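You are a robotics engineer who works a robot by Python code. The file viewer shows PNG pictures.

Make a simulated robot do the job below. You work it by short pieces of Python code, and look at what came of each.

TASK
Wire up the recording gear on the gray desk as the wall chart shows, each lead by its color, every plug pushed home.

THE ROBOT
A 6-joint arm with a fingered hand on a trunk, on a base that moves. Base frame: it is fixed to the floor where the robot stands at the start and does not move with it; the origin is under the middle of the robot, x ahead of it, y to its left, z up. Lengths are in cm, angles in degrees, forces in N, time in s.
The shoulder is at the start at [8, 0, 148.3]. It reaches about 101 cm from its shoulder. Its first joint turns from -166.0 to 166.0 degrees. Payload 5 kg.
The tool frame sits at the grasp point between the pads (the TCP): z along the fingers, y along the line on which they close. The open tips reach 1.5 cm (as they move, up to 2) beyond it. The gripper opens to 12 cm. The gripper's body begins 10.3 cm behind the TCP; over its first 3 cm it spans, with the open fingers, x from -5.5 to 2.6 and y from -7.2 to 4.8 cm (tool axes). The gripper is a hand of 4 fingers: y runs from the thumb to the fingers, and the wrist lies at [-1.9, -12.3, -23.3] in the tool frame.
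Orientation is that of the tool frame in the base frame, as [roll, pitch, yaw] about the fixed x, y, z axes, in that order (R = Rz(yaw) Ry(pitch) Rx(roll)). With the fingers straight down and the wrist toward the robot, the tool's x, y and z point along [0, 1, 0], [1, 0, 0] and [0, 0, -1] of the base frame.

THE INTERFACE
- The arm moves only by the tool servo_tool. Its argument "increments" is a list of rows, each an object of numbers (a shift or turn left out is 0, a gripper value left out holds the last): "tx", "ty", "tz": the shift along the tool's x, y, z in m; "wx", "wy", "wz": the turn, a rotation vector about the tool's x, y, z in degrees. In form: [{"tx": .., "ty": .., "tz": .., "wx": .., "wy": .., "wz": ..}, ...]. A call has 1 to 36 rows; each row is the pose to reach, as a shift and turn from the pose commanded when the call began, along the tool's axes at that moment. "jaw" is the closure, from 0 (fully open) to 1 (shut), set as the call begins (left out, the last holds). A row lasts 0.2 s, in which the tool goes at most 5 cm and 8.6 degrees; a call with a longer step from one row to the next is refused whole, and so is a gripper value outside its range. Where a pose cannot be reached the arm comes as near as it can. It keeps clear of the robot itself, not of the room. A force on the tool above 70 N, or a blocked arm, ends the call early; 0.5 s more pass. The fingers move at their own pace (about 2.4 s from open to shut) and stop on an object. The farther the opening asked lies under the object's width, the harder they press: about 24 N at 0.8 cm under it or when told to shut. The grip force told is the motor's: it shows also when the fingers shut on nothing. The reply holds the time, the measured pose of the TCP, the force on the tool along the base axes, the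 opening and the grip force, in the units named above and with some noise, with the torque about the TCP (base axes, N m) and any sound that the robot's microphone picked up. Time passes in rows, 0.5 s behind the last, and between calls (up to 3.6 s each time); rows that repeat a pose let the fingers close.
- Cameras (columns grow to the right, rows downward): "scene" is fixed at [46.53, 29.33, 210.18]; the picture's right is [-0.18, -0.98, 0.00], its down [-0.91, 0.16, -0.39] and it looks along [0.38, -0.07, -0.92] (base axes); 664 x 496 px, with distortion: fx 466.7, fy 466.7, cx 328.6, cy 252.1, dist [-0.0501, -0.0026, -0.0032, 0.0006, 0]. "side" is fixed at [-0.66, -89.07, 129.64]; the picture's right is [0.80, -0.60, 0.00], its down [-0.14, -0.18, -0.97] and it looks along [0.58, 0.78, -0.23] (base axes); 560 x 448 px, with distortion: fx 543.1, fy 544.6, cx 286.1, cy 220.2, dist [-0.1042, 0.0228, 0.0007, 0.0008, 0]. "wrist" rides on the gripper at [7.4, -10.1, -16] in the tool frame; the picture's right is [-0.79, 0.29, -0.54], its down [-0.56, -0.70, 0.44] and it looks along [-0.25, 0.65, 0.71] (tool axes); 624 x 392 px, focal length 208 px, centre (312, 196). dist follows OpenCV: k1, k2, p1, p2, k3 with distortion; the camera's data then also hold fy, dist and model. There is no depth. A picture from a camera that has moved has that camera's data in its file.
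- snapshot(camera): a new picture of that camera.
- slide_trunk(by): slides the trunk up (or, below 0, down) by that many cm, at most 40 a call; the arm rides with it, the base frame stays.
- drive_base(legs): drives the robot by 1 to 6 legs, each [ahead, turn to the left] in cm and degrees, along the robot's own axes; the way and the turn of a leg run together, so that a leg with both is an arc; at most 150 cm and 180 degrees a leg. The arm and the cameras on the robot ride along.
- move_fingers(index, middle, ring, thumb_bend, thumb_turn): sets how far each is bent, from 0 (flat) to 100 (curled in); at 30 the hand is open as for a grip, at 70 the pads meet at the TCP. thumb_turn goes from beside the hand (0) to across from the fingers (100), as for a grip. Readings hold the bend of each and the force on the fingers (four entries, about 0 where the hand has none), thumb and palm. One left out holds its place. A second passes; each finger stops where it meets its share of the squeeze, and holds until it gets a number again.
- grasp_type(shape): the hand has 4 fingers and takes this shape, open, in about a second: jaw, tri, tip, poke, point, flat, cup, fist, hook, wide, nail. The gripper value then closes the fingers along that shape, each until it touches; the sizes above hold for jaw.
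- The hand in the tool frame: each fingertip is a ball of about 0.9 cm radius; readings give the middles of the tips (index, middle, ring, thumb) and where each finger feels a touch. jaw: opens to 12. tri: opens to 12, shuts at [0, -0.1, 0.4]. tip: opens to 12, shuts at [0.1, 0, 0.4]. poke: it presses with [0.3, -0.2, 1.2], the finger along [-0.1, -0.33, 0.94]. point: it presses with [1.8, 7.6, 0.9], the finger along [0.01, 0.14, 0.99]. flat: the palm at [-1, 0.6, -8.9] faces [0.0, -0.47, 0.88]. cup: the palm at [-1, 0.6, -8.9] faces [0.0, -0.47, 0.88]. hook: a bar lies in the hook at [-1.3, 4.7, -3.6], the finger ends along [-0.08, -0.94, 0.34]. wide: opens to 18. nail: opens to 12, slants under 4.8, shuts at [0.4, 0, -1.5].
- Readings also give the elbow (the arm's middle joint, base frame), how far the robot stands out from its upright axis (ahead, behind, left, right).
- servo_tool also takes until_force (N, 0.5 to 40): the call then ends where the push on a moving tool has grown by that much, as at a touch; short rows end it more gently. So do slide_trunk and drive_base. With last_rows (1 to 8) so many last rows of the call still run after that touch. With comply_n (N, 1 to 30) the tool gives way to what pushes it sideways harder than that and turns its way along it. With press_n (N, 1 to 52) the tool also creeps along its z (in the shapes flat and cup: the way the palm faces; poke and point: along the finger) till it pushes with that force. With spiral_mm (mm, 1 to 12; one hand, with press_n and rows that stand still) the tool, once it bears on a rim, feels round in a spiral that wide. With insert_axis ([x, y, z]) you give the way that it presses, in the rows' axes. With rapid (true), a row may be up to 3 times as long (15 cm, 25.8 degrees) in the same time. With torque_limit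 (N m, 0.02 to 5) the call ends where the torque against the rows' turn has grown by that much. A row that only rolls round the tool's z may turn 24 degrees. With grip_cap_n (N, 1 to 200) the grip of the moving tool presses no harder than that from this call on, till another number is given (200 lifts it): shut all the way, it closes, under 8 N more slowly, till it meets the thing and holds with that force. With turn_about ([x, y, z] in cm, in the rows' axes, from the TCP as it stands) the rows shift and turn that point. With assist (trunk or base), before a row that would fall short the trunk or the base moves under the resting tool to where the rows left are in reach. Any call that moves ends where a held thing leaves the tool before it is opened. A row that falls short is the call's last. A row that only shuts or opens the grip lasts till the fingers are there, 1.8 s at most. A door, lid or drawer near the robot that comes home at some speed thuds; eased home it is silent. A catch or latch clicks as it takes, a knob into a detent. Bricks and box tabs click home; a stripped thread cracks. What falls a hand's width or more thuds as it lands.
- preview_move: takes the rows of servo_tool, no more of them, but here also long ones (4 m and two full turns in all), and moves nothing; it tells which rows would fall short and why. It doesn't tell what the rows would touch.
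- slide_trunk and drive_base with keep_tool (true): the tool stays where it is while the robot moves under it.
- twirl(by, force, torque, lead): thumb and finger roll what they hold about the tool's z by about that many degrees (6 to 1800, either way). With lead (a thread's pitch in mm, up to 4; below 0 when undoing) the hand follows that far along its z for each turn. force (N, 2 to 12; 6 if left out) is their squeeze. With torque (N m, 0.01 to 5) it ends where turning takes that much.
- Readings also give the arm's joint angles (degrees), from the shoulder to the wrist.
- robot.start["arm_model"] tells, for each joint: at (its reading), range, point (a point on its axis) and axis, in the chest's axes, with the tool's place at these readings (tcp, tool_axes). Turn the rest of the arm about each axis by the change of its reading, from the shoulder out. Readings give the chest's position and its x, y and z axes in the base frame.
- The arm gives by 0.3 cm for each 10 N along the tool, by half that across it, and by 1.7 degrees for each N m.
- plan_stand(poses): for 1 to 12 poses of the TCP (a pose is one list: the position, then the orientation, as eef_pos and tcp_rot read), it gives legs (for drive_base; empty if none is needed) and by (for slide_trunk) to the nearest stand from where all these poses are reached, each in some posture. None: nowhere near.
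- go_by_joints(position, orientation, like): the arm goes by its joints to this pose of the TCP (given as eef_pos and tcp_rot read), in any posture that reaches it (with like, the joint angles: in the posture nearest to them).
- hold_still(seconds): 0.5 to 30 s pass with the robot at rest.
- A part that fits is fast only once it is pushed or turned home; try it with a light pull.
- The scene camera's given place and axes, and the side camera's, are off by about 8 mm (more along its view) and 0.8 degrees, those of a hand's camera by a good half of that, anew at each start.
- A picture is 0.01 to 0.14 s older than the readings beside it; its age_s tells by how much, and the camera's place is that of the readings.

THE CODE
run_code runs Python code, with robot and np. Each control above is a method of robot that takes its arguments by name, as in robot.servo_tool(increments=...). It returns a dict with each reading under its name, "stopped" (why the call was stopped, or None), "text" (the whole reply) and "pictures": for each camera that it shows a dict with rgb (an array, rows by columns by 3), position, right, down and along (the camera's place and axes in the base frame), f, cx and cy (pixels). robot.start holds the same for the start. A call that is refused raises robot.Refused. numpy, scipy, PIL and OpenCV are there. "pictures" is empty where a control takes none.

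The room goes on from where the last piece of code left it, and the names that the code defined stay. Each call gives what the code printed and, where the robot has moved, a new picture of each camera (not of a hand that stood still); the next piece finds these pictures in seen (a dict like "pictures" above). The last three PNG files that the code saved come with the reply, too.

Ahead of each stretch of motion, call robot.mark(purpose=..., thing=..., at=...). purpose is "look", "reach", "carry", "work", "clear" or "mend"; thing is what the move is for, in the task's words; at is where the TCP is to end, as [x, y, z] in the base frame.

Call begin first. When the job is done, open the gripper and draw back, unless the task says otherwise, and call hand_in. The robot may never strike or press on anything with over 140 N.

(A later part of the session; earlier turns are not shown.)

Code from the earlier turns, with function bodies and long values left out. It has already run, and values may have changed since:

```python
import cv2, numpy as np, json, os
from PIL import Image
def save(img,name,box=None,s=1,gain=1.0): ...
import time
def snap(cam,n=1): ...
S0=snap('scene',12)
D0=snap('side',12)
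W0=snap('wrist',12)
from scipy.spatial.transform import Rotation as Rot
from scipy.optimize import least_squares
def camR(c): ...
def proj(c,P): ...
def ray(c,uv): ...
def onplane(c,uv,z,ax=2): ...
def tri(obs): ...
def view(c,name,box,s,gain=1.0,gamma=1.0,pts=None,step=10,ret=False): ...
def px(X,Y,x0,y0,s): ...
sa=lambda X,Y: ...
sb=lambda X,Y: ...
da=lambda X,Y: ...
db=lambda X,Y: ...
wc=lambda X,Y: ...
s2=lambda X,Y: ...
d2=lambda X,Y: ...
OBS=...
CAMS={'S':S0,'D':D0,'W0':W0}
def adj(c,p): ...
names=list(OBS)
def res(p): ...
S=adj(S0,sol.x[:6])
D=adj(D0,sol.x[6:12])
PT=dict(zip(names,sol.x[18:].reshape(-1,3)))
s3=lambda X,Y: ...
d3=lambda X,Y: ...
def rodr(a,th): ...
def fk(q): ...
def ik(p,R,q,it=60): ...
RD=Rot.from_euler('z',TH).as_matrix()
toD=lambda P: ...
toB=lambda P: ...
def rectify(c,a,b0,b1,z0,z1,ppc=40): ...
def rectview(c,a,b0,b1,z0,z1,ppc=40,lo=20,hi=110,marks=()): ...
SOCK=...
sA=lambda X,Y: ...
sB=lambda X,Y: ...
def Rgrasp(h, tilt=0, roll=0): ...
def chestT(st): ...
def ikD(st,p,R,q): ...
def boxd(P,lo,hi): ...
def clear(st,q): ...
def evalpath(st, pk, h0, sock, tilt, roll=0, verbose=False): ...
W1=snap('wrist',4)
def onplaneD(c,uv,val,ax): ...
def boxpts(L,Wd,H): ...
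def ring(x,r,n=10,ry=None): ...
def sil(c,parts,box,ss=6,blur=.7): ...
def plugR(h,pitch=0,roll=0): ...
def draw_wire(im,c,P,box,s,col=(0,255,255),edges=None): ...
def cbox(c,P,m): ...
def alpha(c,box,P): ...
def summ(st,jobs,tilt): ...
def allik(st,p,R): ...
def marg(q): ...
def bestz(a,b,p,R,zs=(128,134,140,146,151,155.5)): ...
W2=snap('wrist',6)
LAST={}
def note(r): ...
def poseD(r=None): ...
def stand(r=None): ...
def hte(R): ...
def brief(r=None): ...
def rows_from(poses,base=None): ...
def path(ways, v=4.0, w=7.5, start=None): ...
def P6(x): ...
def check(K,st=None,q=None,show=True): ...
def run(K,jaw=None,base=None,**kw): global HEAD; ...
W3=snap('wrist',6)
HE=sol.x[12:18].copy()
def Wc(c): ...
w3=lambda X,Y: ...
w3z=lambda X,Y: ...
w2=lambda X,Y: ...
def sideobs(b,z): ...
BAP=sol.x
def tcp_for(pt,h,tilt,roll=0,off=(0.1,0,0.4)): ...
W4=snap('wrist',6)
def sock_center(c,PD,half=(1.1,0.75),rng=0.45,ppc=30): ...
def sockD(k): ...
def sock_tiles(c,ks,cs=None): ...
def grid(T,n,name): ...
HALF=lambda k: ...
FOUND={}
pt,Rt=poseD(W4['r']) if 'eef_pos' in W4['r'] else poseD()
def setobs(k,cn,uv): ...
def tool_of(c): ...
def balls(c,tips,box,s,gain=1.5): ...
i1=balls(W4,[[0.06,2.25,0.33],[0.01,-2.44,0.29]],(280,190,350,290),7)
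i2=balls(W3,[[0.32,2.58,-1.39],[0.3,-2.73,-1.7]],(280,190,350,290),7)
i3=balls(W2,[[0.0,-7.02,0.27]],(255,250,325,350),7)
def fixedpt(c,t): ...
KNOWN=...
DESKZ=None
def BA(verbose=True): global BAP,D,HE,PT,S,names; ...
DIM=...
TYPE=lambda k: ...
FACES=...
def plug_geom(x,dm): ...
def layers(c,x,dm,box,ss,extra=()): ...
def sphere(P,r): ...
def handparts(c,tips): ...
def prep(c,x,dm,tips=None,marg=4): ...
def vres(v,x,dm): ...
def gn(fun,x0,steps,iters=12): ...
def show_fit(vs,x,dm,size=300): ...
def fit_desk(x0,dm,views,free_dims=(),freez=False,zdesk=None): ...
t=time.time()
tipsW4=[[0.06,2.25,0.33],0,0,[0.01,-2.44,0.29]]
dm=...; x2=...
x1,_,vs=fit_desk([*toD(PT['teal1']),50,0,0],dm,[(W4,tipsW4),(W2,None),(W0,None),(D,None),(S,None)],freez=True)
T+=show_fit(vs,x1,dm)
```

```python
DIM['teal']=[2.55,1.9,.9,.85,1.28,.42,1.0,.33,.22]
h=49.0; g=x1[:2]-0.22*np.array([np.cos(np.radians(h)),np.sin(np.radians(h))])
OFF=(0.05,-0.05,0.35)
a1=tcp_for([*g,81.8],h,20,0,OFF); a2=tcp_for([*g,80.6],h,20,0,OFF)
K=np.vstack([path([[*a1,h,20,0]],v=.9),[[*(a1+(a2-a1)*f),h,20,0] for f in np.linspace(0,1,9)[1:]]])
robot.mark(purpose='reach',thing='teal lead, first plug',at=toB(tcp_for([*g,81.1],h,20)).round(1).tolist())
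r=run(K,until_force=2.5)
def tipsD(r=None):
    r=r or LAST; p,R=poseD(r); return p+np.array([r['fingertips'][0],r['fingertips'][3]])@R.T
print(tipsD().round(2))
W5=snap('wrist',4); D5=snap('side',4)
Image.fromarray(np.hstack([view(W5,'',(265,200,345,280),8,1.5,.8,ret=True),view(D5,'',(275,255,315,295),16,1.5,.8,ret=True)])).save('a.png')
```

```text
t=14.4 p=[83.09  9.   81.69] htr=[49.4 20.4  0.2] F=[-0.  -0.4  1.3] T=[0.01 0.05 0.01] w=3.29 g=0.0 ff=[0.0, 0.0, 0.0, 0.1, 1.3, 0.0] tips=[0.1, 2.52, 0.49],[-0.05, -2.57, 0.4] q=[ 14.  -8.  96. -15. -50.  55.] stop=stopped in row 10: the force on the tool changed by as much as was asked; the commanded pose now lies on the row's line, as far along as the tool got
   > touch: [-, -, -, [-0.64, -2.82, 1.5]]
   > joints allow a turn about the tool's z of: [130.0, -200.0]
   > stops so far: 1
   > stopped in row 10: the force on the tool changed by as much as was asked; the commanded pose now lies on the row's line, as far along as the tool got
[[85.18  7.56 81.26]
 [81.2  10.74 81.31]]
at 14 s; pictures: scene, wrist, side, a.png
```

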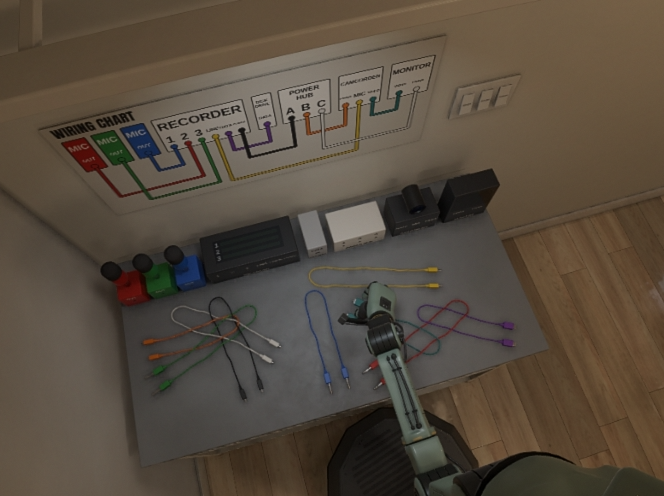

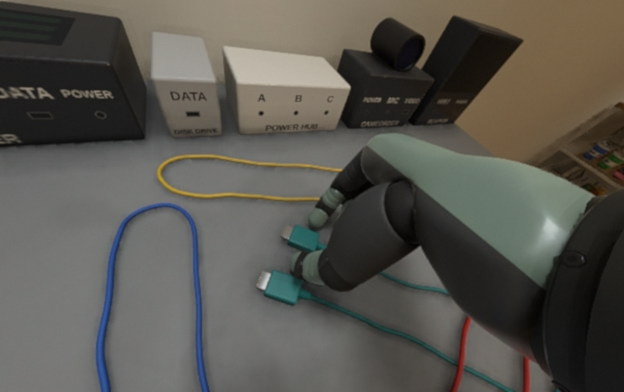

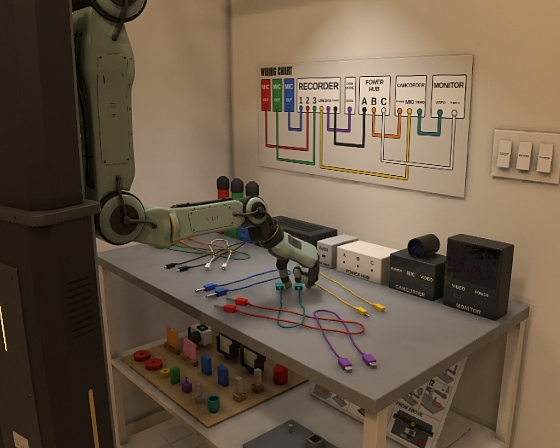

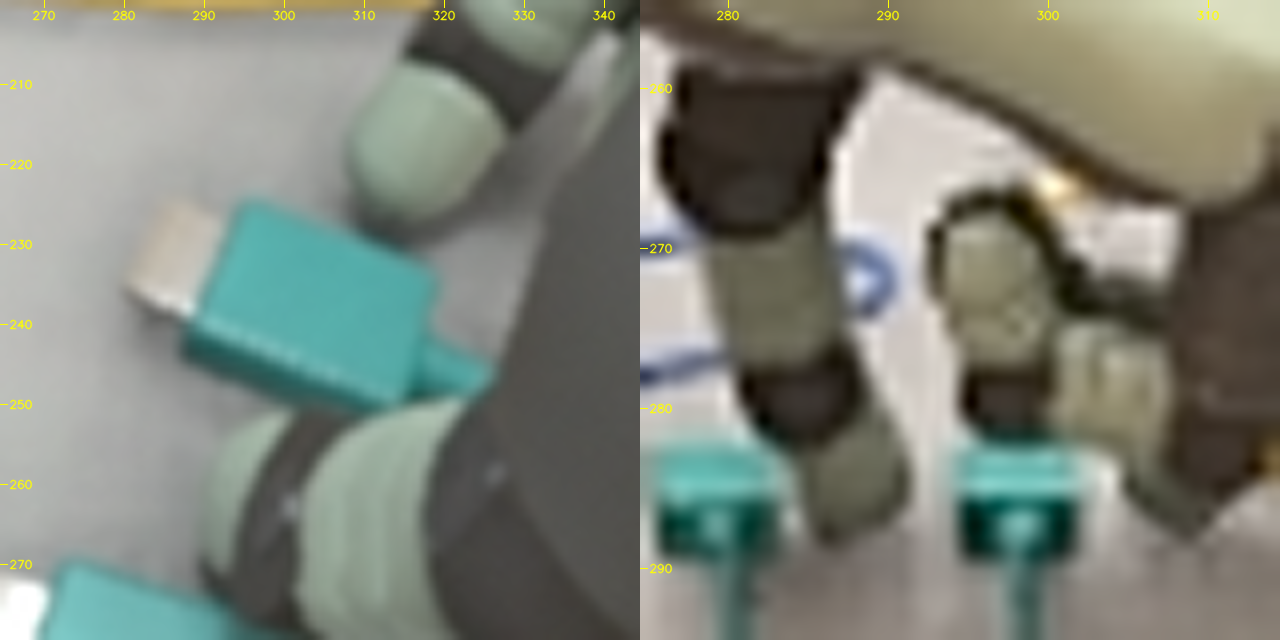

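```python
robot.mark(purpose='reach',thing='teal lead, first plug',at=LAST['eef_pos'])
def still(n=1,**kw):
    r=note(robot.servo_tool(increments=[dict(tx=0.,ty=0.,tz=0.)]*n,**kw)); brief(r); return r
r=still(2,jaw=1.0)
print(tipsD().round(2))
W6=snap('wrist',4); D6=snap('side',4)
Image.fromarray(np.hstack([view(W6,'',(265,200,345,280),8,1.5,.8,ret=True),view(D6,'',(275,255,315,295),16,1.5,.8,ret=True)])).save('a.png')
```

```text
t=15.7 p=[83.06  9.05 81.67] htr=[49.4 20.4  0.2] F=[0.5 0.1 2.4] T=[ 0.03  0.06 -0.03] w=1.37 g=23.0 ff=[22.7, 0.0, 0.0, 0.0, 25.2, 0.0] tips=[0.8, 1.6, 0.52],[-0.25, -1.64, 0.33] q=[ 14.  -8.  96. -15. -50.  55.] stop=None
   > mean force: [-0.39, 0.25, 2.47]
   > touch: [[0.75, 1.17, 0.53], -, -, [-0.03, -1.03, 0.52]]
   > joints allow a turn about the tool's z of: [130.0, -200.0]
   > stops so far: 1
[[84.88  8.72 81.46]
 [81.73 10.03 81.28]]
at 16 s; pictures: scene, wrist, side, a.png
```

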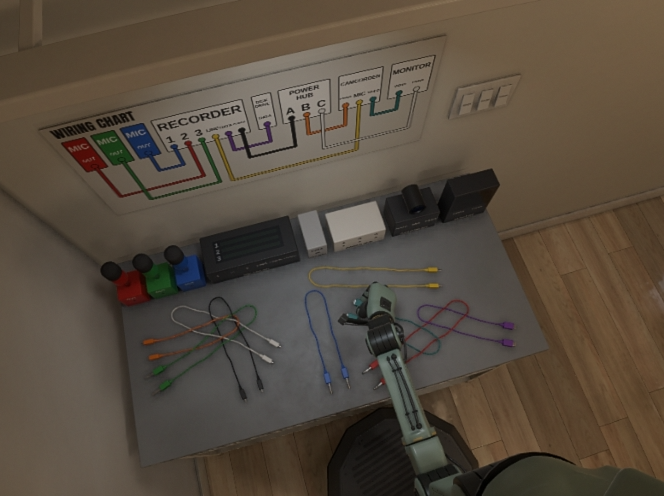

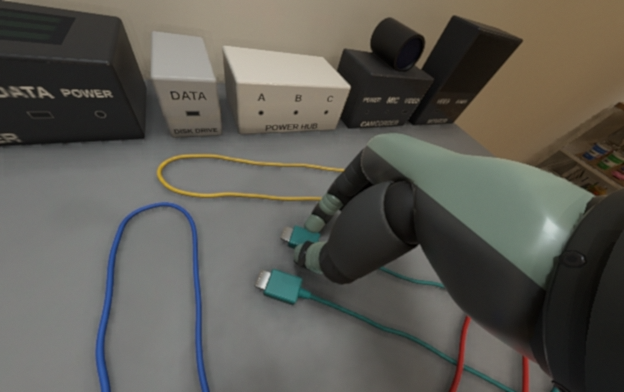

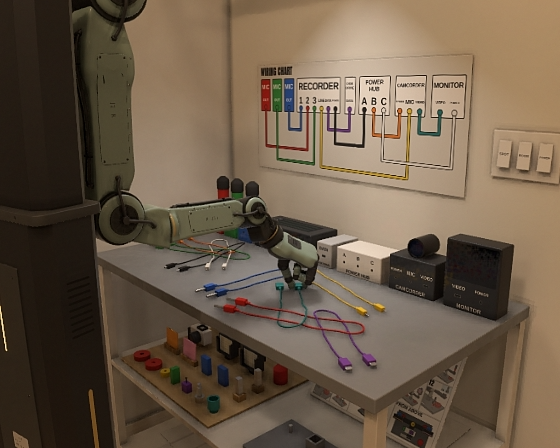

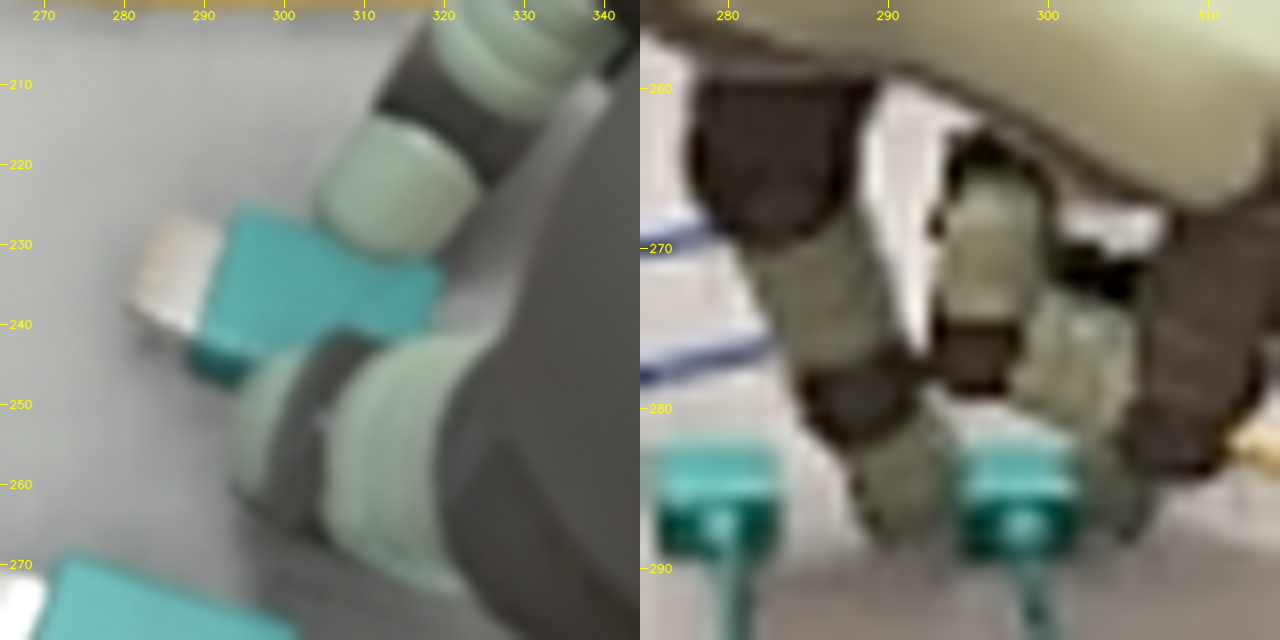

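```python
p0,R0=poseD(); e=hte(R0)
robot.mark(purpose='carry',thing='teal lead, first plug, to camcorder VIDEO',at=toB([96.5,-17.7,84.1]).round(1).tolist())
K=np.array([[p0[0],p0[1],p0[2]+dz,*e] for dz in (.4,1.1,2.0,3.0,3.8,4.2)])
r=run(K); print(tipsD().round(2))
W7=snap('wrist',4); D7=snap('side',4)
Image.fromarray(np.hstack([view(W7,'',(265,200,345,280),8,1.5,.8,ret=True),view(D7,'',(275,243,315,283),16,1.5,.8,ret=True)])).save('a.png')
```

```text
t=17.9 p=[82.89  9.25 85.71] htr=[49.4 20.4  0.1] F=[-0.7 -0.8 -0.2] T=[ 0.    0.01 -0.04] w=1.16 g=10.6 ff=[10.5, 0.0, 0.1, 0.1, 10.5, 0.0] tips=[0.06, 1.62, 0.62],[0.18, -1.86, 0.34] q=[ 13.  -8. 104. -14. -57.  53.] stop=None
   > touch: [[0.11, 0.99, 0.63], -, -, [0.08, -1.1, 0.51]]
   > joints allow a turn about the tool's z of: [100.0, -190.0]
   > stops so far: 1
[[84.3   8.4  85.15]
 [81.67 10.68 85.46]]
at 18 s; pictures: scene, wrist, side, a.png
```

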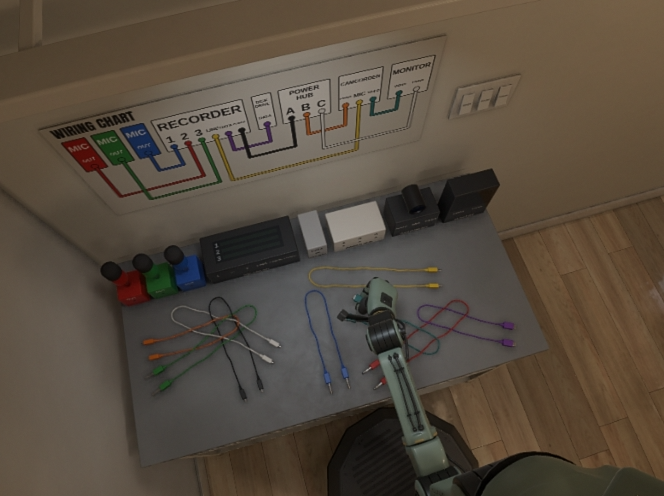

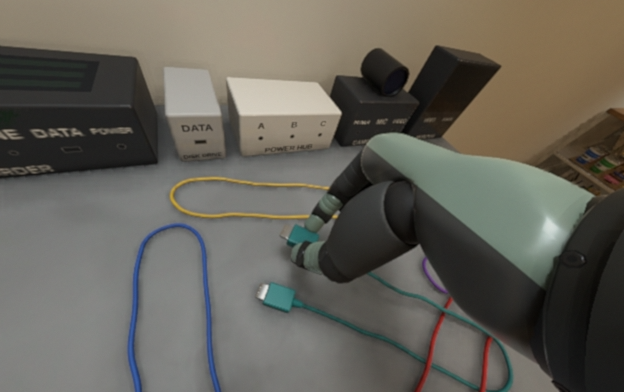

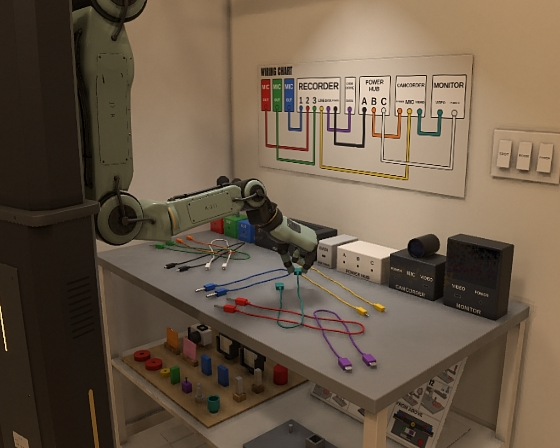

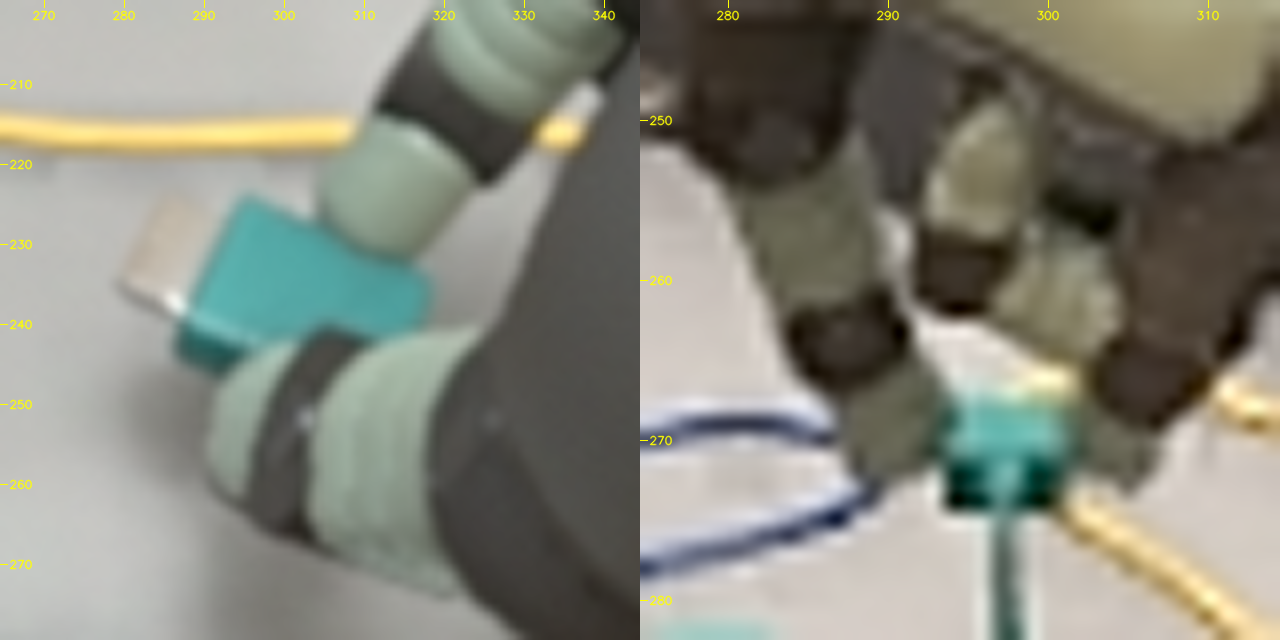

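```python
def add_view(cn,c,ks,show=True):
    CAMS[cn]=c; cc=Wc(c); cs=[sock_center(cc,sockD(k),HALF(k)) for k in ks]
    for k,x in zip(ks,cs): setobs(k,cn,proj(cc,toB(x))[0])
    return sock_tiles(cc,ks,cs)
T=add_view('W5',W5,['recD','recP','disk','hubA','hubB','hubC','camP','camM'])+add_view('W7',W7,['recL','recD','recP','disk','hubA','hubB','hubC','camP'])
T+=sock_tiles(Wc(W5),['camV','monV','monP'])+sock_tiles(Wc(W0),['camP','camM','camV','monV','monP'])
grid(T,8,'a.png')
setobs('recL','D',sideobs(33.75,83.35)[1])
DESKZ=80.1; BA()
def fit_hand(x0,dm,views,sig=(.5,.5,.3,10,10,6),prior=None):
    x=np.array(x0,float); prior=x.copy() if prior is None else prior
    for rep in range(2):
        vs=[prep(c,x,dm,t) for c,t in views]
        fun=lambda p:np.concatenate([vres(v,p,dm) for v in vs]+[(p-prior)/np.array(sig)*1.5])
        x,c=gn(fun,x,np.array([.04,.04,.04,1.2,1.5,2]))
    return x,vs,c
def withcal(c,ref): 
    q=dict(ref); q['rgb']=c['rgb']; return q
pt,Rt=tool_of(W7); print(pt.round(2))
x0=np.array([83.33-.15,9.47+.17,80.58+4.04,50,0,0])
tipsC=[[0.15,1.65,0.5],0,0,[0.1,-1.8,0.35]]
xh,vs,c=fit_hand(x0,DIM['teal'],[(W7,tipsC),(withcal(D7,D),None)]); print(xh.round(2),c)
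xh1,vs1,c=fit_hand(x0,DIM['teal'],[(W7,tipsC)]); print(xh1.round(2),c)
xd,_,vs2=fit_desk([83.33,9.47,80.55,50,0,0],DIM['teal'],[(W5,[[0.1,2.4,0.45],0,0,[0,-2.55,.4]]),(withcal(D5,D),None)],freez=True); print(xd.round(2))
grid(show_fit(vs,xh,DIM['teal'],370)+show_fit(vs2,xd,DIM['teal'],370),4,'b.png')
```

```text
HE [ 0.18  0.29 -0.14 -0.18  0.22  0.06] sd [0.07 0.08 0.11 0.12 0.11 0.1 ] bottom z 80.17
S:0.24 D:0.50 W0:0.47 W2:0.29 W3:0.25 W4:0.20 W5:0.12 W7:0.14
known [('W4', [-0.2, -0.6]), ('W3', [0.5, 0.5]), ('W3', [0.7, 0.9]), ('D', [0.3, -0.4]), ('D', [-0.2, 0.0]), ('D', [-0.5, 0.8]), ('D', [-0.0, -0.4]), ('S', [-0.4, 0.8])]
hubA[100.85   9.34  83.45] hubB[100.87   4.35  83.45] hubC[100.88  -0.63  83.45] disk[100.81  17.33  83.45] micR[100.63  72.17  83.46] micG[100.66  63.78  83.46] micB[100.69  55.2   83.45] recP[100.79  25.51  83.45] recD[100.78  29.7   83.45] camP[100.93  -8.56  83.45] camM[100.98 -13.17  83.47] recL[100.79  34.42  83.46] sd [0.07 0.06 0.1 ]
[82.79  9.16 85.82]
[83.24 10.04 85.01 57.1  21.84 -2.3 ] 3071.3941576157263
[83.16  9.81 84.9  47.88 -0.43 -2.74] 691.5501513769636
[83.32  9.62 80.6  47.78  0.    0.  ]
at 18 s; pictures: a.png, b.png
```

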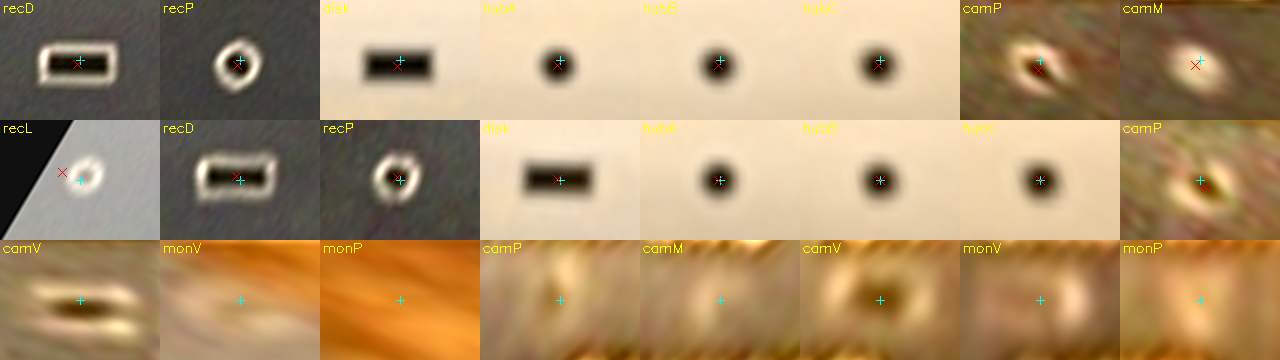

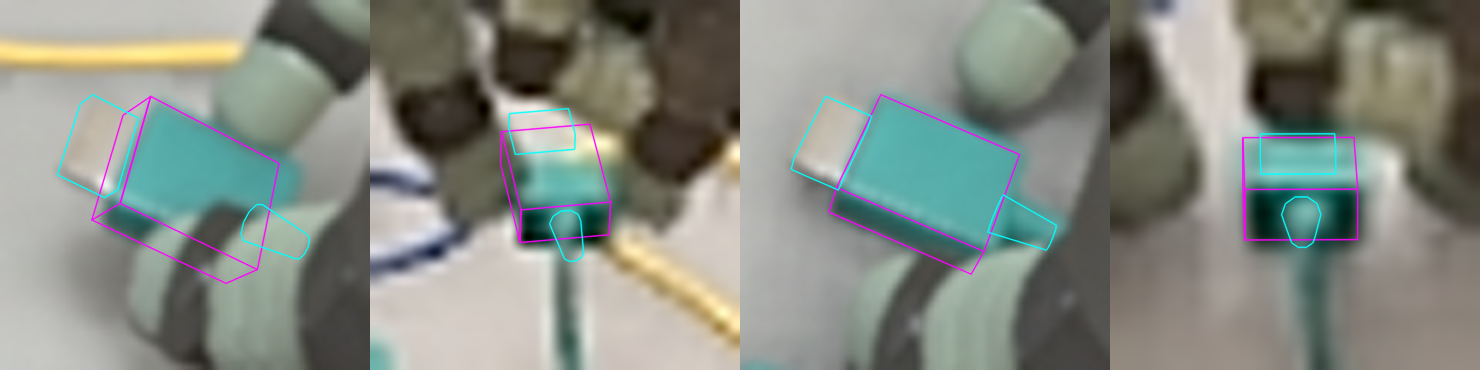

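```python
OBS.pop('recL'); PT.pop('recL'); BA(False)
DIM['teal']=[2.6,2.0,.92,.85,1.28,.42,1.0,.33,.22]
def cspace(im):
    l=np.log(np.maximum(im,0)+12); m=l.mean(-1)
    return np.stack([m*45,(l[...,0]-l[...,1])*60,(l[...,2]-(l[...,0]+l[...,1])/2)*60],-1)
_prep=prep
def prep(c,x,dm,tips=None,marg=4):
    v=_prep(c,x,dm,tips,marg); im=(v['im']/16)**2; m=im.mean(-1); k=v['m']>0; sc=100/np.median(m[k]) if k.any() else 1
    v['im']=np.stack([m*.55,(im[...,0]-im[...,1])*1.0,(im[...,2]-(im[...,0]+im[...,1])/2)*1.0],-1)*sc; return v
def rel(x,tool):   # plug pose in the tool frame
    pt,Rt=tool; return Rt.T@(x[:3]-pt),Rt.T@plugR(*x[3:6])
def absx(rl,tool):
    pt,Rt=tool; e=Rot.from_matrix(Rt@rl[1]).as_euler('ZYX',degrees=True); return np.r_[pt+Rt@rl[0],e[0],-e[1],e[2]]
NH=0.24
def tool_for(rl,dm,tip,h=NH,pitch=0,roll=0):
    Rp=plugR(h,pitch,roll); Rt=Rp@rl[1].T; cen=np.array(tip)-Rp@[dm[0]/2+dm[3],0,0]
    return np.r_[cen-Rt@rl[0],hte(Rt)]
def tip_of(x,dm): return x[:3]+plugR(*x[3:6])@[dm[0]/2+dm[3],0,0]
dm=DIM['teal']
xd,_,vs2=fit_desk([83.33,9.47,80.55,50,0,0],dm,[(W5,[[0.1,2.4,0.45],0,0,[0,-2.55,.4]])],zdesk=80.12); print(xd.round(2))
rl0=rel(xd,tool_of(W6)); xp=absx(rl0,tool_of(W7))
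xh,vs,c=fit_hand(xp,dm,[(W7,tipsC)],sig=(.3,.3,.03,8,3,3)); print(xp.round(2),xh.round(2),c)
grid(show_fit(vs2,xd,dm,370)+show_fit(vs,xh,dm,370),2,'b.png')
RL=rel(xh,tool_of(W7)); print(RL[0].round(2))
sk=sockD('camV'); print(sk.round(2))
tg=tool_for(RL,dm,sk-[1.0,0,0]); print(tg.round(2))
mid=tg+[-3.5,5,1.5,8,0,0]
K=path([mid,tg],v=3.2,w=7); check(K)
```

```text
[83.33  9.55 80.58 48.4   0.    0.  ]
[ 8.335e+01  9.680e+00  8.490e+01  4.835e+01  8.000e-02 -4.000e-02] [83.13  9.85 84.9  47.26  2.88  1.66] 285.883511501909
[ 0.39 -0.19  1.12]
[100.96 -17.66  83.44]
[ 97.12 -17.87  84.4    2.37  17.41  -1.38]
rows 11 maxerr 0.0 margins [134.  59.  44. 127.  51.  81.] clear 6.3 qend [ 30.  26.  58. -37. -61.  91.]
at 18 s; pictures: b.png
```

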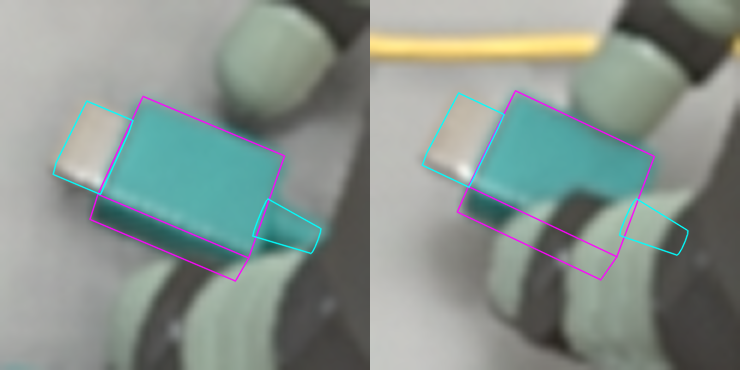

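```python
for c in (W4,W5,W6,W7): print(tool_of(c)[0].round(2),hte(tool_of(c)[1]).round(2),toD(c['r']['eef_pos']).round(2) if 'eef_pos' in c['r'] else None)
for i in range(6):
    r_=robot.snapshot(camera='wrist'); c=r_['pictures']['wrist']; print(c['position'],tool_of(c)[0].round(2),hte(tool_of(c)[1]).round(2),[k for k in r_ if k!='pictures'] if i==0 else '')
c=seen['wrist']; print(c['position'],tool_of(c)[0].round(2),hte(tool_of(c)[1]).round(2))
c=r['pictures']['wrist']; print(c['position'],tool_of(c)[0].round(2),hte(tool_of(c)[1]).round(2))
```

```text
[83.34  9.23 83.97] [50.41 19.86 -0.14] None
[82.97  8.99 81.51] [49.45 20.4   0.11] None
[82.76  9.02 81.5 ] [49.45 20.27  0.21] None
[82.79  9.16 85.82] [49.4  20.35  0.17] None
[ 74.07  23.94 103.46] [82.79  9.16 85.82] [49.4  20.35  0.17] ['stopped', 'text', 'taken']
[ 74.07  23.94 103.46] [82.79  9.16 85.82] [49.4  20.35  0.17] 
[ 74.07  23.94 103.46] [82.79  9.16 85.82] [49.4  20.35  0.17] 
[ 74.07  23.94 103.46] [82.79  9.16 85.82] [49.4  20.35  0.17] 
[ 74.07  23.94 103.46] [82.79  9.16 85.82] [49.4  20.35  0.17] 
[ 74.07  23.94 103.46] [82.79  9.16 85.82] [49.4  20.35  0.17] 
[ 74.07  23.94 103.46] [82.79  9.16 85.82] [49.4  20.35  0.17]
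Traceback (most recent call last):
  File "code30", line 6, in <module>
    c=r['pictures']['wrist']; print(c['position'],tool_of(c)[0].round(2),hte(tool_of(c)[1]).round(2))
      ~~~~~~~~~~~~~^^^^^^^^^
KeyError: 'wrist'
at 18 s; pictures: none, as the robot has not moved
```

```python
print(r_['taken'])
EE={'W4':([83.32,9.22,84.03],[50.3,19.8,-0.1]),'W5':([83.09,9.0,81.69],[49.4,20.4,0.2]),'W6':([83.06,9.05,81.67],[49.4,20.4,0.2]),'W7':([82.89,9.25,85.71],[49.4,20.4,0.1]),'W3':([84.3,9.42,87.71],[50.2,10.1,0.])}
R00=Rot.from_euler('xyz',robot.start['tcp_rot'],degrees=True).as_matrix(); Rct=camR(W0)@R00; pct=R00.T@(W0['position']-np.array(robot.start['eef_pos'])); print(pct)
for n,c in [('W3',W3),('W4',W4),('W5',W5),('W6',W6),('W7',W7)]:
    p_,e_=EE[n]; Rt=RD@Rgrasp(*e_); c2=dict(c); c2['position']=toB(p_)+Rt@pct
    o=[]
    for cc in (Wc(c),Wc(c2)):
        d=np.array([sock_center(cc,sockD(k),HALF(k),ppc=50,rng=.4)-sockD(k) for k in ['recP','disk','hubA','hubB']]); o.append(d.mean(0)[1:].round(2))
    x_=[fit_desk([79.74,12.88,80.58,53,0,0],DIM['teal'],[(cc,None)],zdesk=80.12)[0][:2].round(2) for cc in (c,c2)]
    print(n,o,x_)
```

```text
[  7.43 -10.17 -16.03]
W3 [array([-0.05, -0.11]), array([0.2 , 0.09])] [array([79.58, 12.79]), array([79.81, 13.01])]
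W4 [array([0.03, 0.06]), array([0.04, 0.13])] [array([79.8 , 12.84]), array([79.82, 12.84])]
W5 [array([ 0.02, -0.06]), array([0.04, 0.23])] [array([79.67, 12.87]), array([79.86, 12.84])]
W6 [array([ 0.05, -0.21]), array([0.08, 0.14])] [array([79.52, 12.88]), array([79.83, 12.86])]
W7 [array([0.02, 0.05]), array([ 0.12, -0.  ])] [array([79.63, 12.82]), array([79.68, 12.94])]
at 18 s; pictures: none, as the robot has not moved
```

```python
PCT=np.array([7.41,-10.13,-16.01])
def tool_of(c):
    Rt=camR(c).T@Rct; return toD(c['position']-Rt@PCT),RD.T@Rt
def blend(c,pD,R):
    c['position']=(c['position']+toB(pD)+RD@R@PCT)/2; return c
for n,c in [('W3',W3),('W4',W4),('W5',W5),('W6',W6),('W7',W7)]: blend(c,EE[n][0],Rgrasp(*EE[n][1]))
blend(W2,toD([90.17,8.87,109.45]),Rgrasp(105.75,0,0)); blend(W1,toD([60.79,-22.91,109.34]),Rgrasp(84.55,0,0))
def wsnap(n=4): return blend(snap('wrist',n),*poseD())
KNOWN=[('W4',fixedpt(W4,[0.06,2.25,0.33]),(315.75,219.3),1.5),('W3',fixedpt(W3,[0.32,2.58,-1.39]),(324.0,209.0),1.5),('W3',fixedpt(W3,[0.3,-2.73,-1.7]),(310,255.3),1.5),('W5',fixedpt(W5,[0.1,2.42,0.42]),(317.4,217.8),1.5),
('D',fixedpt(W4,[0.01,-2.44,0.29]),(289.2,275.2),.8),('D',fixedpt(W3,[0.3,-2.73,-1.7]),(290.8,253),.8),('D',fixedpt(W1,[0.01,6.31,0.55]),(372.5,214.3),1),('D',fixedpt(W1,[0.0,-7.02,0.27]),(313.5,225),1),('S',fixedpt(W1,[0.01,6.31,0.55]),(551.2,298.3),1.)]
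import inspect
def BA(verbose=True):
    global S,D,HE,PT,names,BAP
    names=list(OBS); wn=[c for c in CAMS if c[0]=='W']
    X0=np.array([PT[k] if k in PT else toB(sockD(k)) for k in names])
    idx={c:[(i,uv) for i,k in enumerate(names) for cc,uv in OBS[k] if cc==c] for c in CAMS}
    wt=np.array([0.3 if (k in SOCK) else 0.8 for k in names])
    I={c:np.array([i for i,_ in v],int) for c,v in idx.items()}; U={c:np.array([u for _,u in v]) for c,v in idx.items()}
    n0=18+6*len(wn); sk=[i for i,k in enumerate(names) if k in SOCK]; bot=[i for i,k in enumerate(names) if k[3:5]=='BF']
    def cams(p):
        cs={'S':adj(S0,p[0:6]),'D':adj(D0,p[6:12])}
        for j,c in enumerate(wn): cs[c]=adj(adj(CAMS[c],p[12:18]),p[18+6*j:24+6*j])
        return cs
    def res(p):
        cs=cams(p); X=p[n0:].reshape(-1,3); r=[]
        for c in CAMS:
            if len(I[c]): r.append(((proj(cs[c],X[I[c]])-U[c])/wt[I[c]][:,None]).ravel())
        for c,P,uv,s in KNOWN: r.append((proj(cs[c] if c in 'SD' else adj(CAMS[c],p[12:18]),P)[0]-uv)/s)
        sg=np.array([.45,.45,.8,.5,.5,.5]*2+[.3,.3,.4,.35,.35,.35]+[.07,.07,.07,.08,.08,.08]*len(wn)); r.append(p[:n0]/sg)
        Z=X[sk]; r.append((Z[:,2]-Z[:,2].mean())/.02)
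        A=np.c_[np.ones(len(Z)),Z[:,1]]; r.append((Z[:,0]-A@np.linalg.lstsq(A,Z[:,0],rcond=None)[0])/.03)
        if DESKZ is not None: r.append([(X[bot,2].mean()-DESKZ)/.1])
        return np.concatenate(r)
    p0=np.r_[BAP[:18],np.zeros(n0-18),X0.ravel()]
    so=least_squares(res,p0,loss='soft_l1'); BAP=so.x; cs=cams(so.x); S,D=cs['S'],cs['D']; HE=so.x[12:18].copy()
    PT=dict(zip(names,so.x[n0:].reshape(-1,3)))
    cov=np.linalg.inv(so.jac.T@so.jac); sd=np.sqrt(np.diag(cov))
    if verbose:
        print('HE',HE.round(2),'sd',sd[12:18].round(2),'bottom z',so.x[n0:].reshape(-1,3)[bot,2].mean().round(2))
        print(' '.join(f"{c}:{np.sqrt(np.mean((proj(cs[c],so.x[n0:].reshape(-1,3)[I[c]])-U[c])**2)):.2f}" for c in CAMS if len(I[c])))
        print(' '.join(f"{names[i]}{toD(PT[names[i]]).round(2)}" for i in sk),'sd',sd[n0+3*sk[0]:n0+3*sk[0]+3].round(2))
BA()
xd,_,vs2=fit_desk([83.33,9.47,80.55,50,0,0],dm,[(W5,[[0.1,2.4,0.45],0,0,[0,-2.55,.4]])],zdesk=80.12); print(xd.round(2))
rl0=rel(xd,tool_of(W5)); xp=absx(rl0,tool_of(W7))
xh,vs,c=fit_hand(xp,dm,[(W7,tipsC)],sig=(.3,.3,.03,8,2,2)); print(xp.round(2),xh.round(2),c)
RL=rel(xh,tool_of(W7)); print(RL[0].round(2))
sk=sockD('camV'); print(sk.round(2))
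tg=tool_for(RL,dm,sk-[1.0,0,0]); print(tg.round(2))
K=path([tg+[-3.5,5,1.5,8,0,0],tg],v=3.2,w=7); check(K)
robot.mark(purpose='carry',thing='teal lead, first plug, to camcorder VIDEO',at=toB(tg[:3]).round(1).tolist())
r=run(K)
W8=wsnap(); D8=snap('side',4)
xp=absx(RL,tool_of(W8)); xh,vs,c=fit_hand(xp,dm,[(W8,tipsC)],sig=(.3,.3,.03,8,2,2)); print(xp.round(2),xh.round(2),c,'tip',tip_of(xh,dm).round(2))
uv=proj(D,toB(sk))[0]; print(uv)
b_=(int(uv[0])-40,int(uv[1])-28,int(uv[0])+16,int(uv[1])+16)
i2=view(D8,'',b_,13,2.2,.8,ret=True,pts=[uv,proj(D,toB(tip_of(xh,dm)))[0]]); i1=view(W8,'',(245,190,335,262),8,2,.8,ret=True,pts=[proj(Wc(W8),toB(sk))[0],proj(Wc(W8),toB(tip_of(xh,dm)))[0]])
Image.fromarray(np.hstack([i1[:572],i2[:572]])).save('a.png')
```

```text
HE [ 0.11  0.31 -0.12 -0.14  0.15  0.02] sd [0.09 0.09 0.13 0.14 0.12 0.11] bottom z 80.13
S:0.23 D:0.36 W0:0.42 W2:0.23 W3:0.24 W4:0.14 W5:0.12 W7:0.11
hubA[100.95   9.38  83.4 ] hubB[100.96   4.38  83.39] hubC[100.96  -0.61  83.39] disk[100.92  17.37  83.39] micR[100.77  72.21  83.4 ] micG[100.8   63.82  83.4 ] micB[100.81  55.24  83.4 ] recP[100.91  25.56  83.4 ] recD[100.89  29.76  83.4 ] camP[101.    -8.57  83.39] camM[101.06 -13.22  83.41] sd [0.09 0.08 0.1 ]
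[83.44  9.56 80.58 48.11  0.    0.  ]
[ 8.322e+01  9.780e+00  8.473e+01  4.806e+01 -5.000e-02  6.000e-02] [83.21  9.9  84.73 46.65  1.65  1.61] 291.5420108310552
[ 0.36 -0.13  1.25]
[101.03 -17.66  83.4 ]
[ 97.15 -17.81  84.47   2.99  18.63  -1.36]
rows 11 maxerr 0.0 margins [133.  59.  44. 128.  52.  82.] clear 6.5 qend [ 31.  25.  59. -36. -60.  90.]
t=20.5 p=[ 97.19 -17.96  84.57] htr=[ 2.6 18.7 -1.2] F=[-0.5 -0.5 -0.3] T=[-0.02 -0.02  0.  ] w=1.16 g=12.2 ff=[21.9, 0.0, 0.0, 0.0, 20.0, 0.1] tips=[0.2, 1.55, 0.54],[0.01, -1.83, 0.36] q=[ 31.  25.  59. -36. -60.  90.] stop=None
   > touch: [[0.04, 0.85, 0.52], -, -, [-0.14, -1.07, 0.54]]
   > joints allow a turn about the tool's z of: [40.0, -50.0]
   > stops so far: 1
[ 9.788e+01 -1.785e+01  8.349e+01 -2.000e-02  1.400e-01  8.000e-02] [ 97.85 -17.67  83.49   5.41   6.72  -1.11] 664.781125139453 tip [ 99.97 -17.47  83.74]
[425.64337146 285.77683155]
at 20 s; pictures: scene, wrist, side, a.png
```

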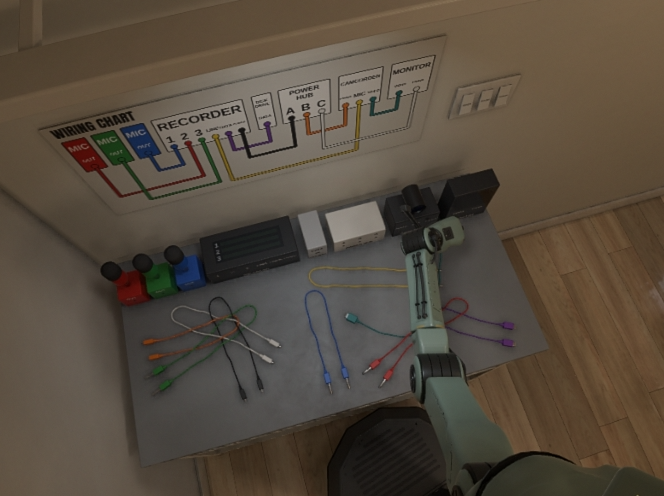

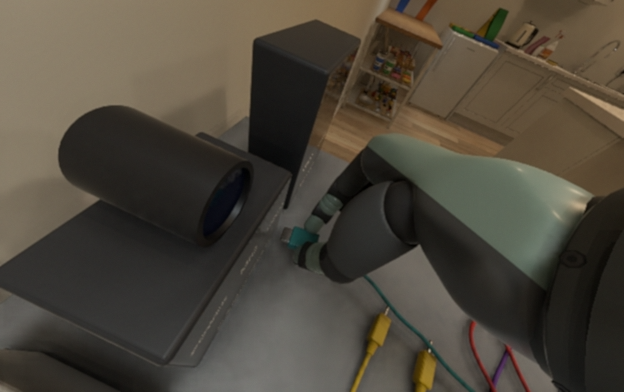

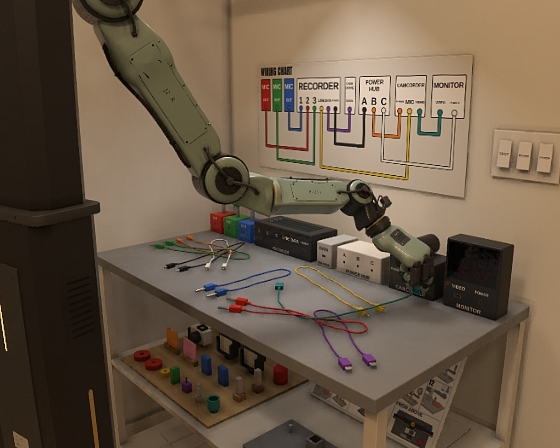

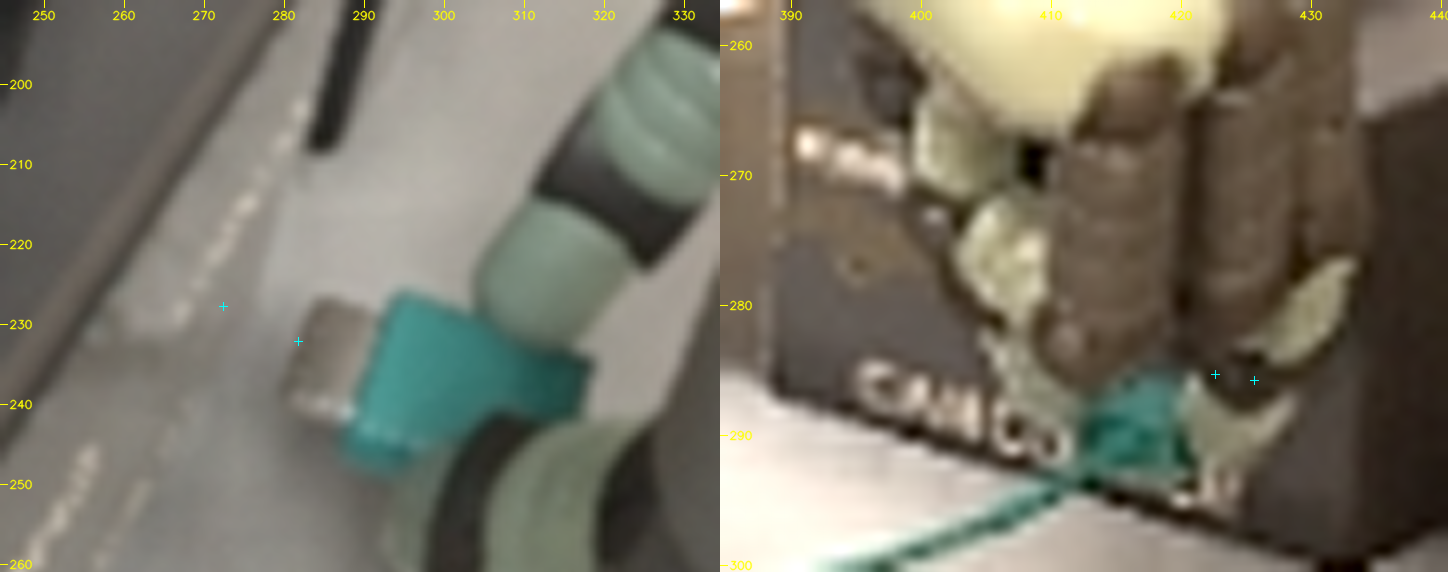

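```python
xa,vs,c=fit_hand(xp,dm,[(W8,tipsC)],sig=(.3,.3,.02,8,.3,.3)); print(xa.round(2),c,tip_of(xa,dm).round(2))
vD=prep(withcal(D8,D),xa,dm)
grid(show_fit(vs+[vD],xa,dm,370)+show_fit(vs+[vD],xh,dm,370),4,'a.png')
Image.fromarray(rectview(Wc(W8),101.03,-5,-22,79.5,90,60,30,110,marks=[(-17.66,83.4),(-13.2,83.4),(-8.57,83.4),(-17.66,85.5),(-13.2,85.5),(-8.57,85.5)])).save('b.png')
```

```text
[ 9.779e+01 -1.770e+01  8.349e+01  3.530e+00  2.800e-01  6.000e-02] 689.9860044964878 [ 99.93 -17.56  83.5 ]
at 20 s; pictures: a.png, b.png
```

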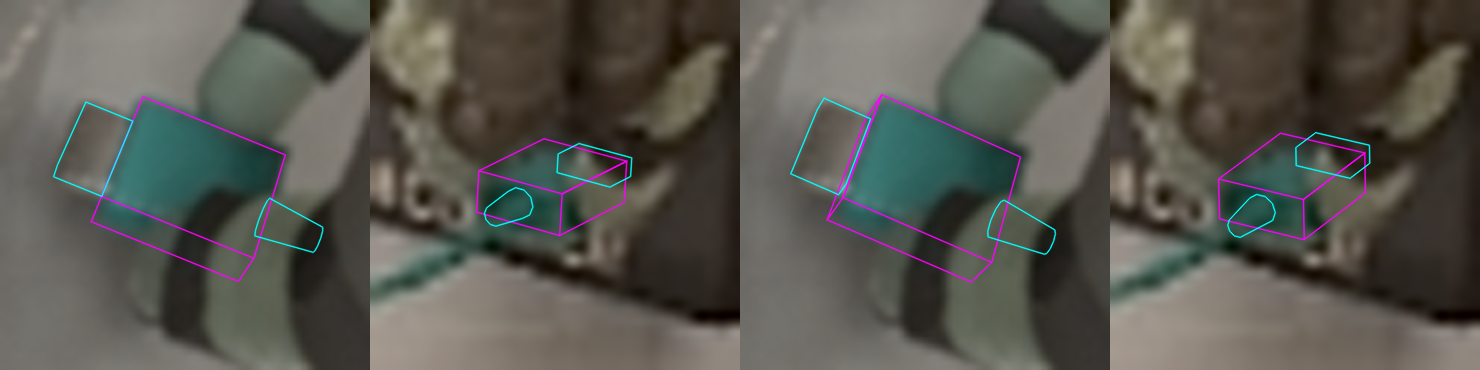

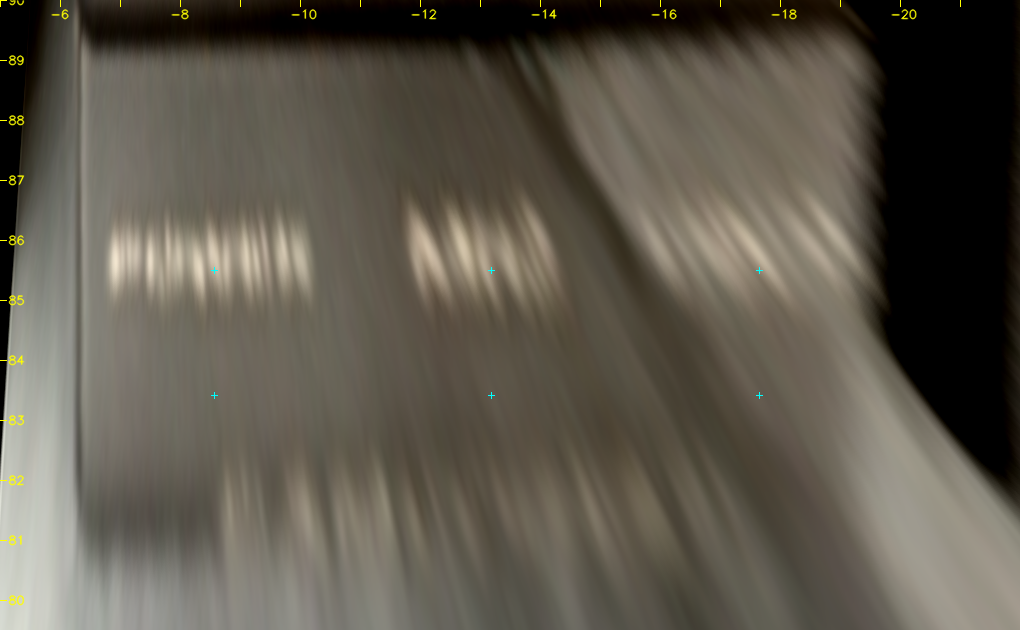

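```python
xm=(xa+xh)/2; RL=rel(xm,tool_of(W8)); sk=np.array([101.05,-17.7,83.4])
def ins_rows(RL,dm,sk,d0,d1,step,**kw):
    return np.array([tool_for(RL,dm,sk+d*np.array([1,.004,0]),**kw) for d in np.arange(d0,d1+1e-6,step)])
def tipnow(RL,dm): return tip_of(absx(RL,poseD()),dm)
K=ins_rows(RL,dm,sk,-.45,1.2,.15); K=np.vstack([path([K[0]],v=.4,w=2)[:-1],K]); check(K)
robot.mark(purpose='work',thing='teal lead, push plug into camcorder VIDEO',at=toB(K[-3,:3]).round(1).tolist())
r=run(K,until_force=5); print('tip-sk',(tipnow(RL,dm)-sk).round(2))
W9=wsnap(); D9=snap('side',4)
def look(Wx,Dx,sk,x,name='a.png',gain=2.0):
    uv=proj(D,toB(sk))[0]; b_=(int(uv[0])-28,int(uv[1])-18,int(uv[0])+12,int(uv[1])+14)
    i1=view(Wx,'',(255,200,335,264),8,gain,.8,ret=True,pts=[proj(Wc(Wx),toB(sk))[0]]); ims=[i1]
    if Dx is not None: ims.append(view(Dx,'',b_,16,2.2,.8,ret=True,pts=[uv]))
    Image.fromarray(np.hstack(ims)).save(name)
look(W9,D9,sk,None)
```

```text
rows 15 maxerr 0.0 margins [134.  90.  43. 125.  51.  75.] clear 5.9 qend [ 29.  34.  45. -39. -62.  97.]
t=23.2 p=[ 98.51 -17.96  84.49] htr=[-1.  14.9 -1.1] F=[-0.3  0.8 -0.6] T=[ 0.01 -0.    0.  ] w=1.04 g=21.6 ff=[0.0, 0.0, 0.1, 0.0, 0.1, 0.0] tips=[0.44, 0.54, 0.26],[0.15, -0.75, 0.08] q=[ 29.  31.  49. -39. -63.  95.] stop=stopped in row 11: the force on the tool changed by as much as was asked; the commanded pose now lies on the row's line, as far along as the tool got
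   > joints allow a turn about the tool's z of: [20.0, -130.0]
   > stops so far: 1
   > stopped in row 11: the force on the tool changed by as much as was asked; the commanded pose now lies on the row's line, as far along as the tool got
tip-sk [ 0.23  0.04 -0.04]
at 24 s; pictures: scene, wrist, side, a.png
```

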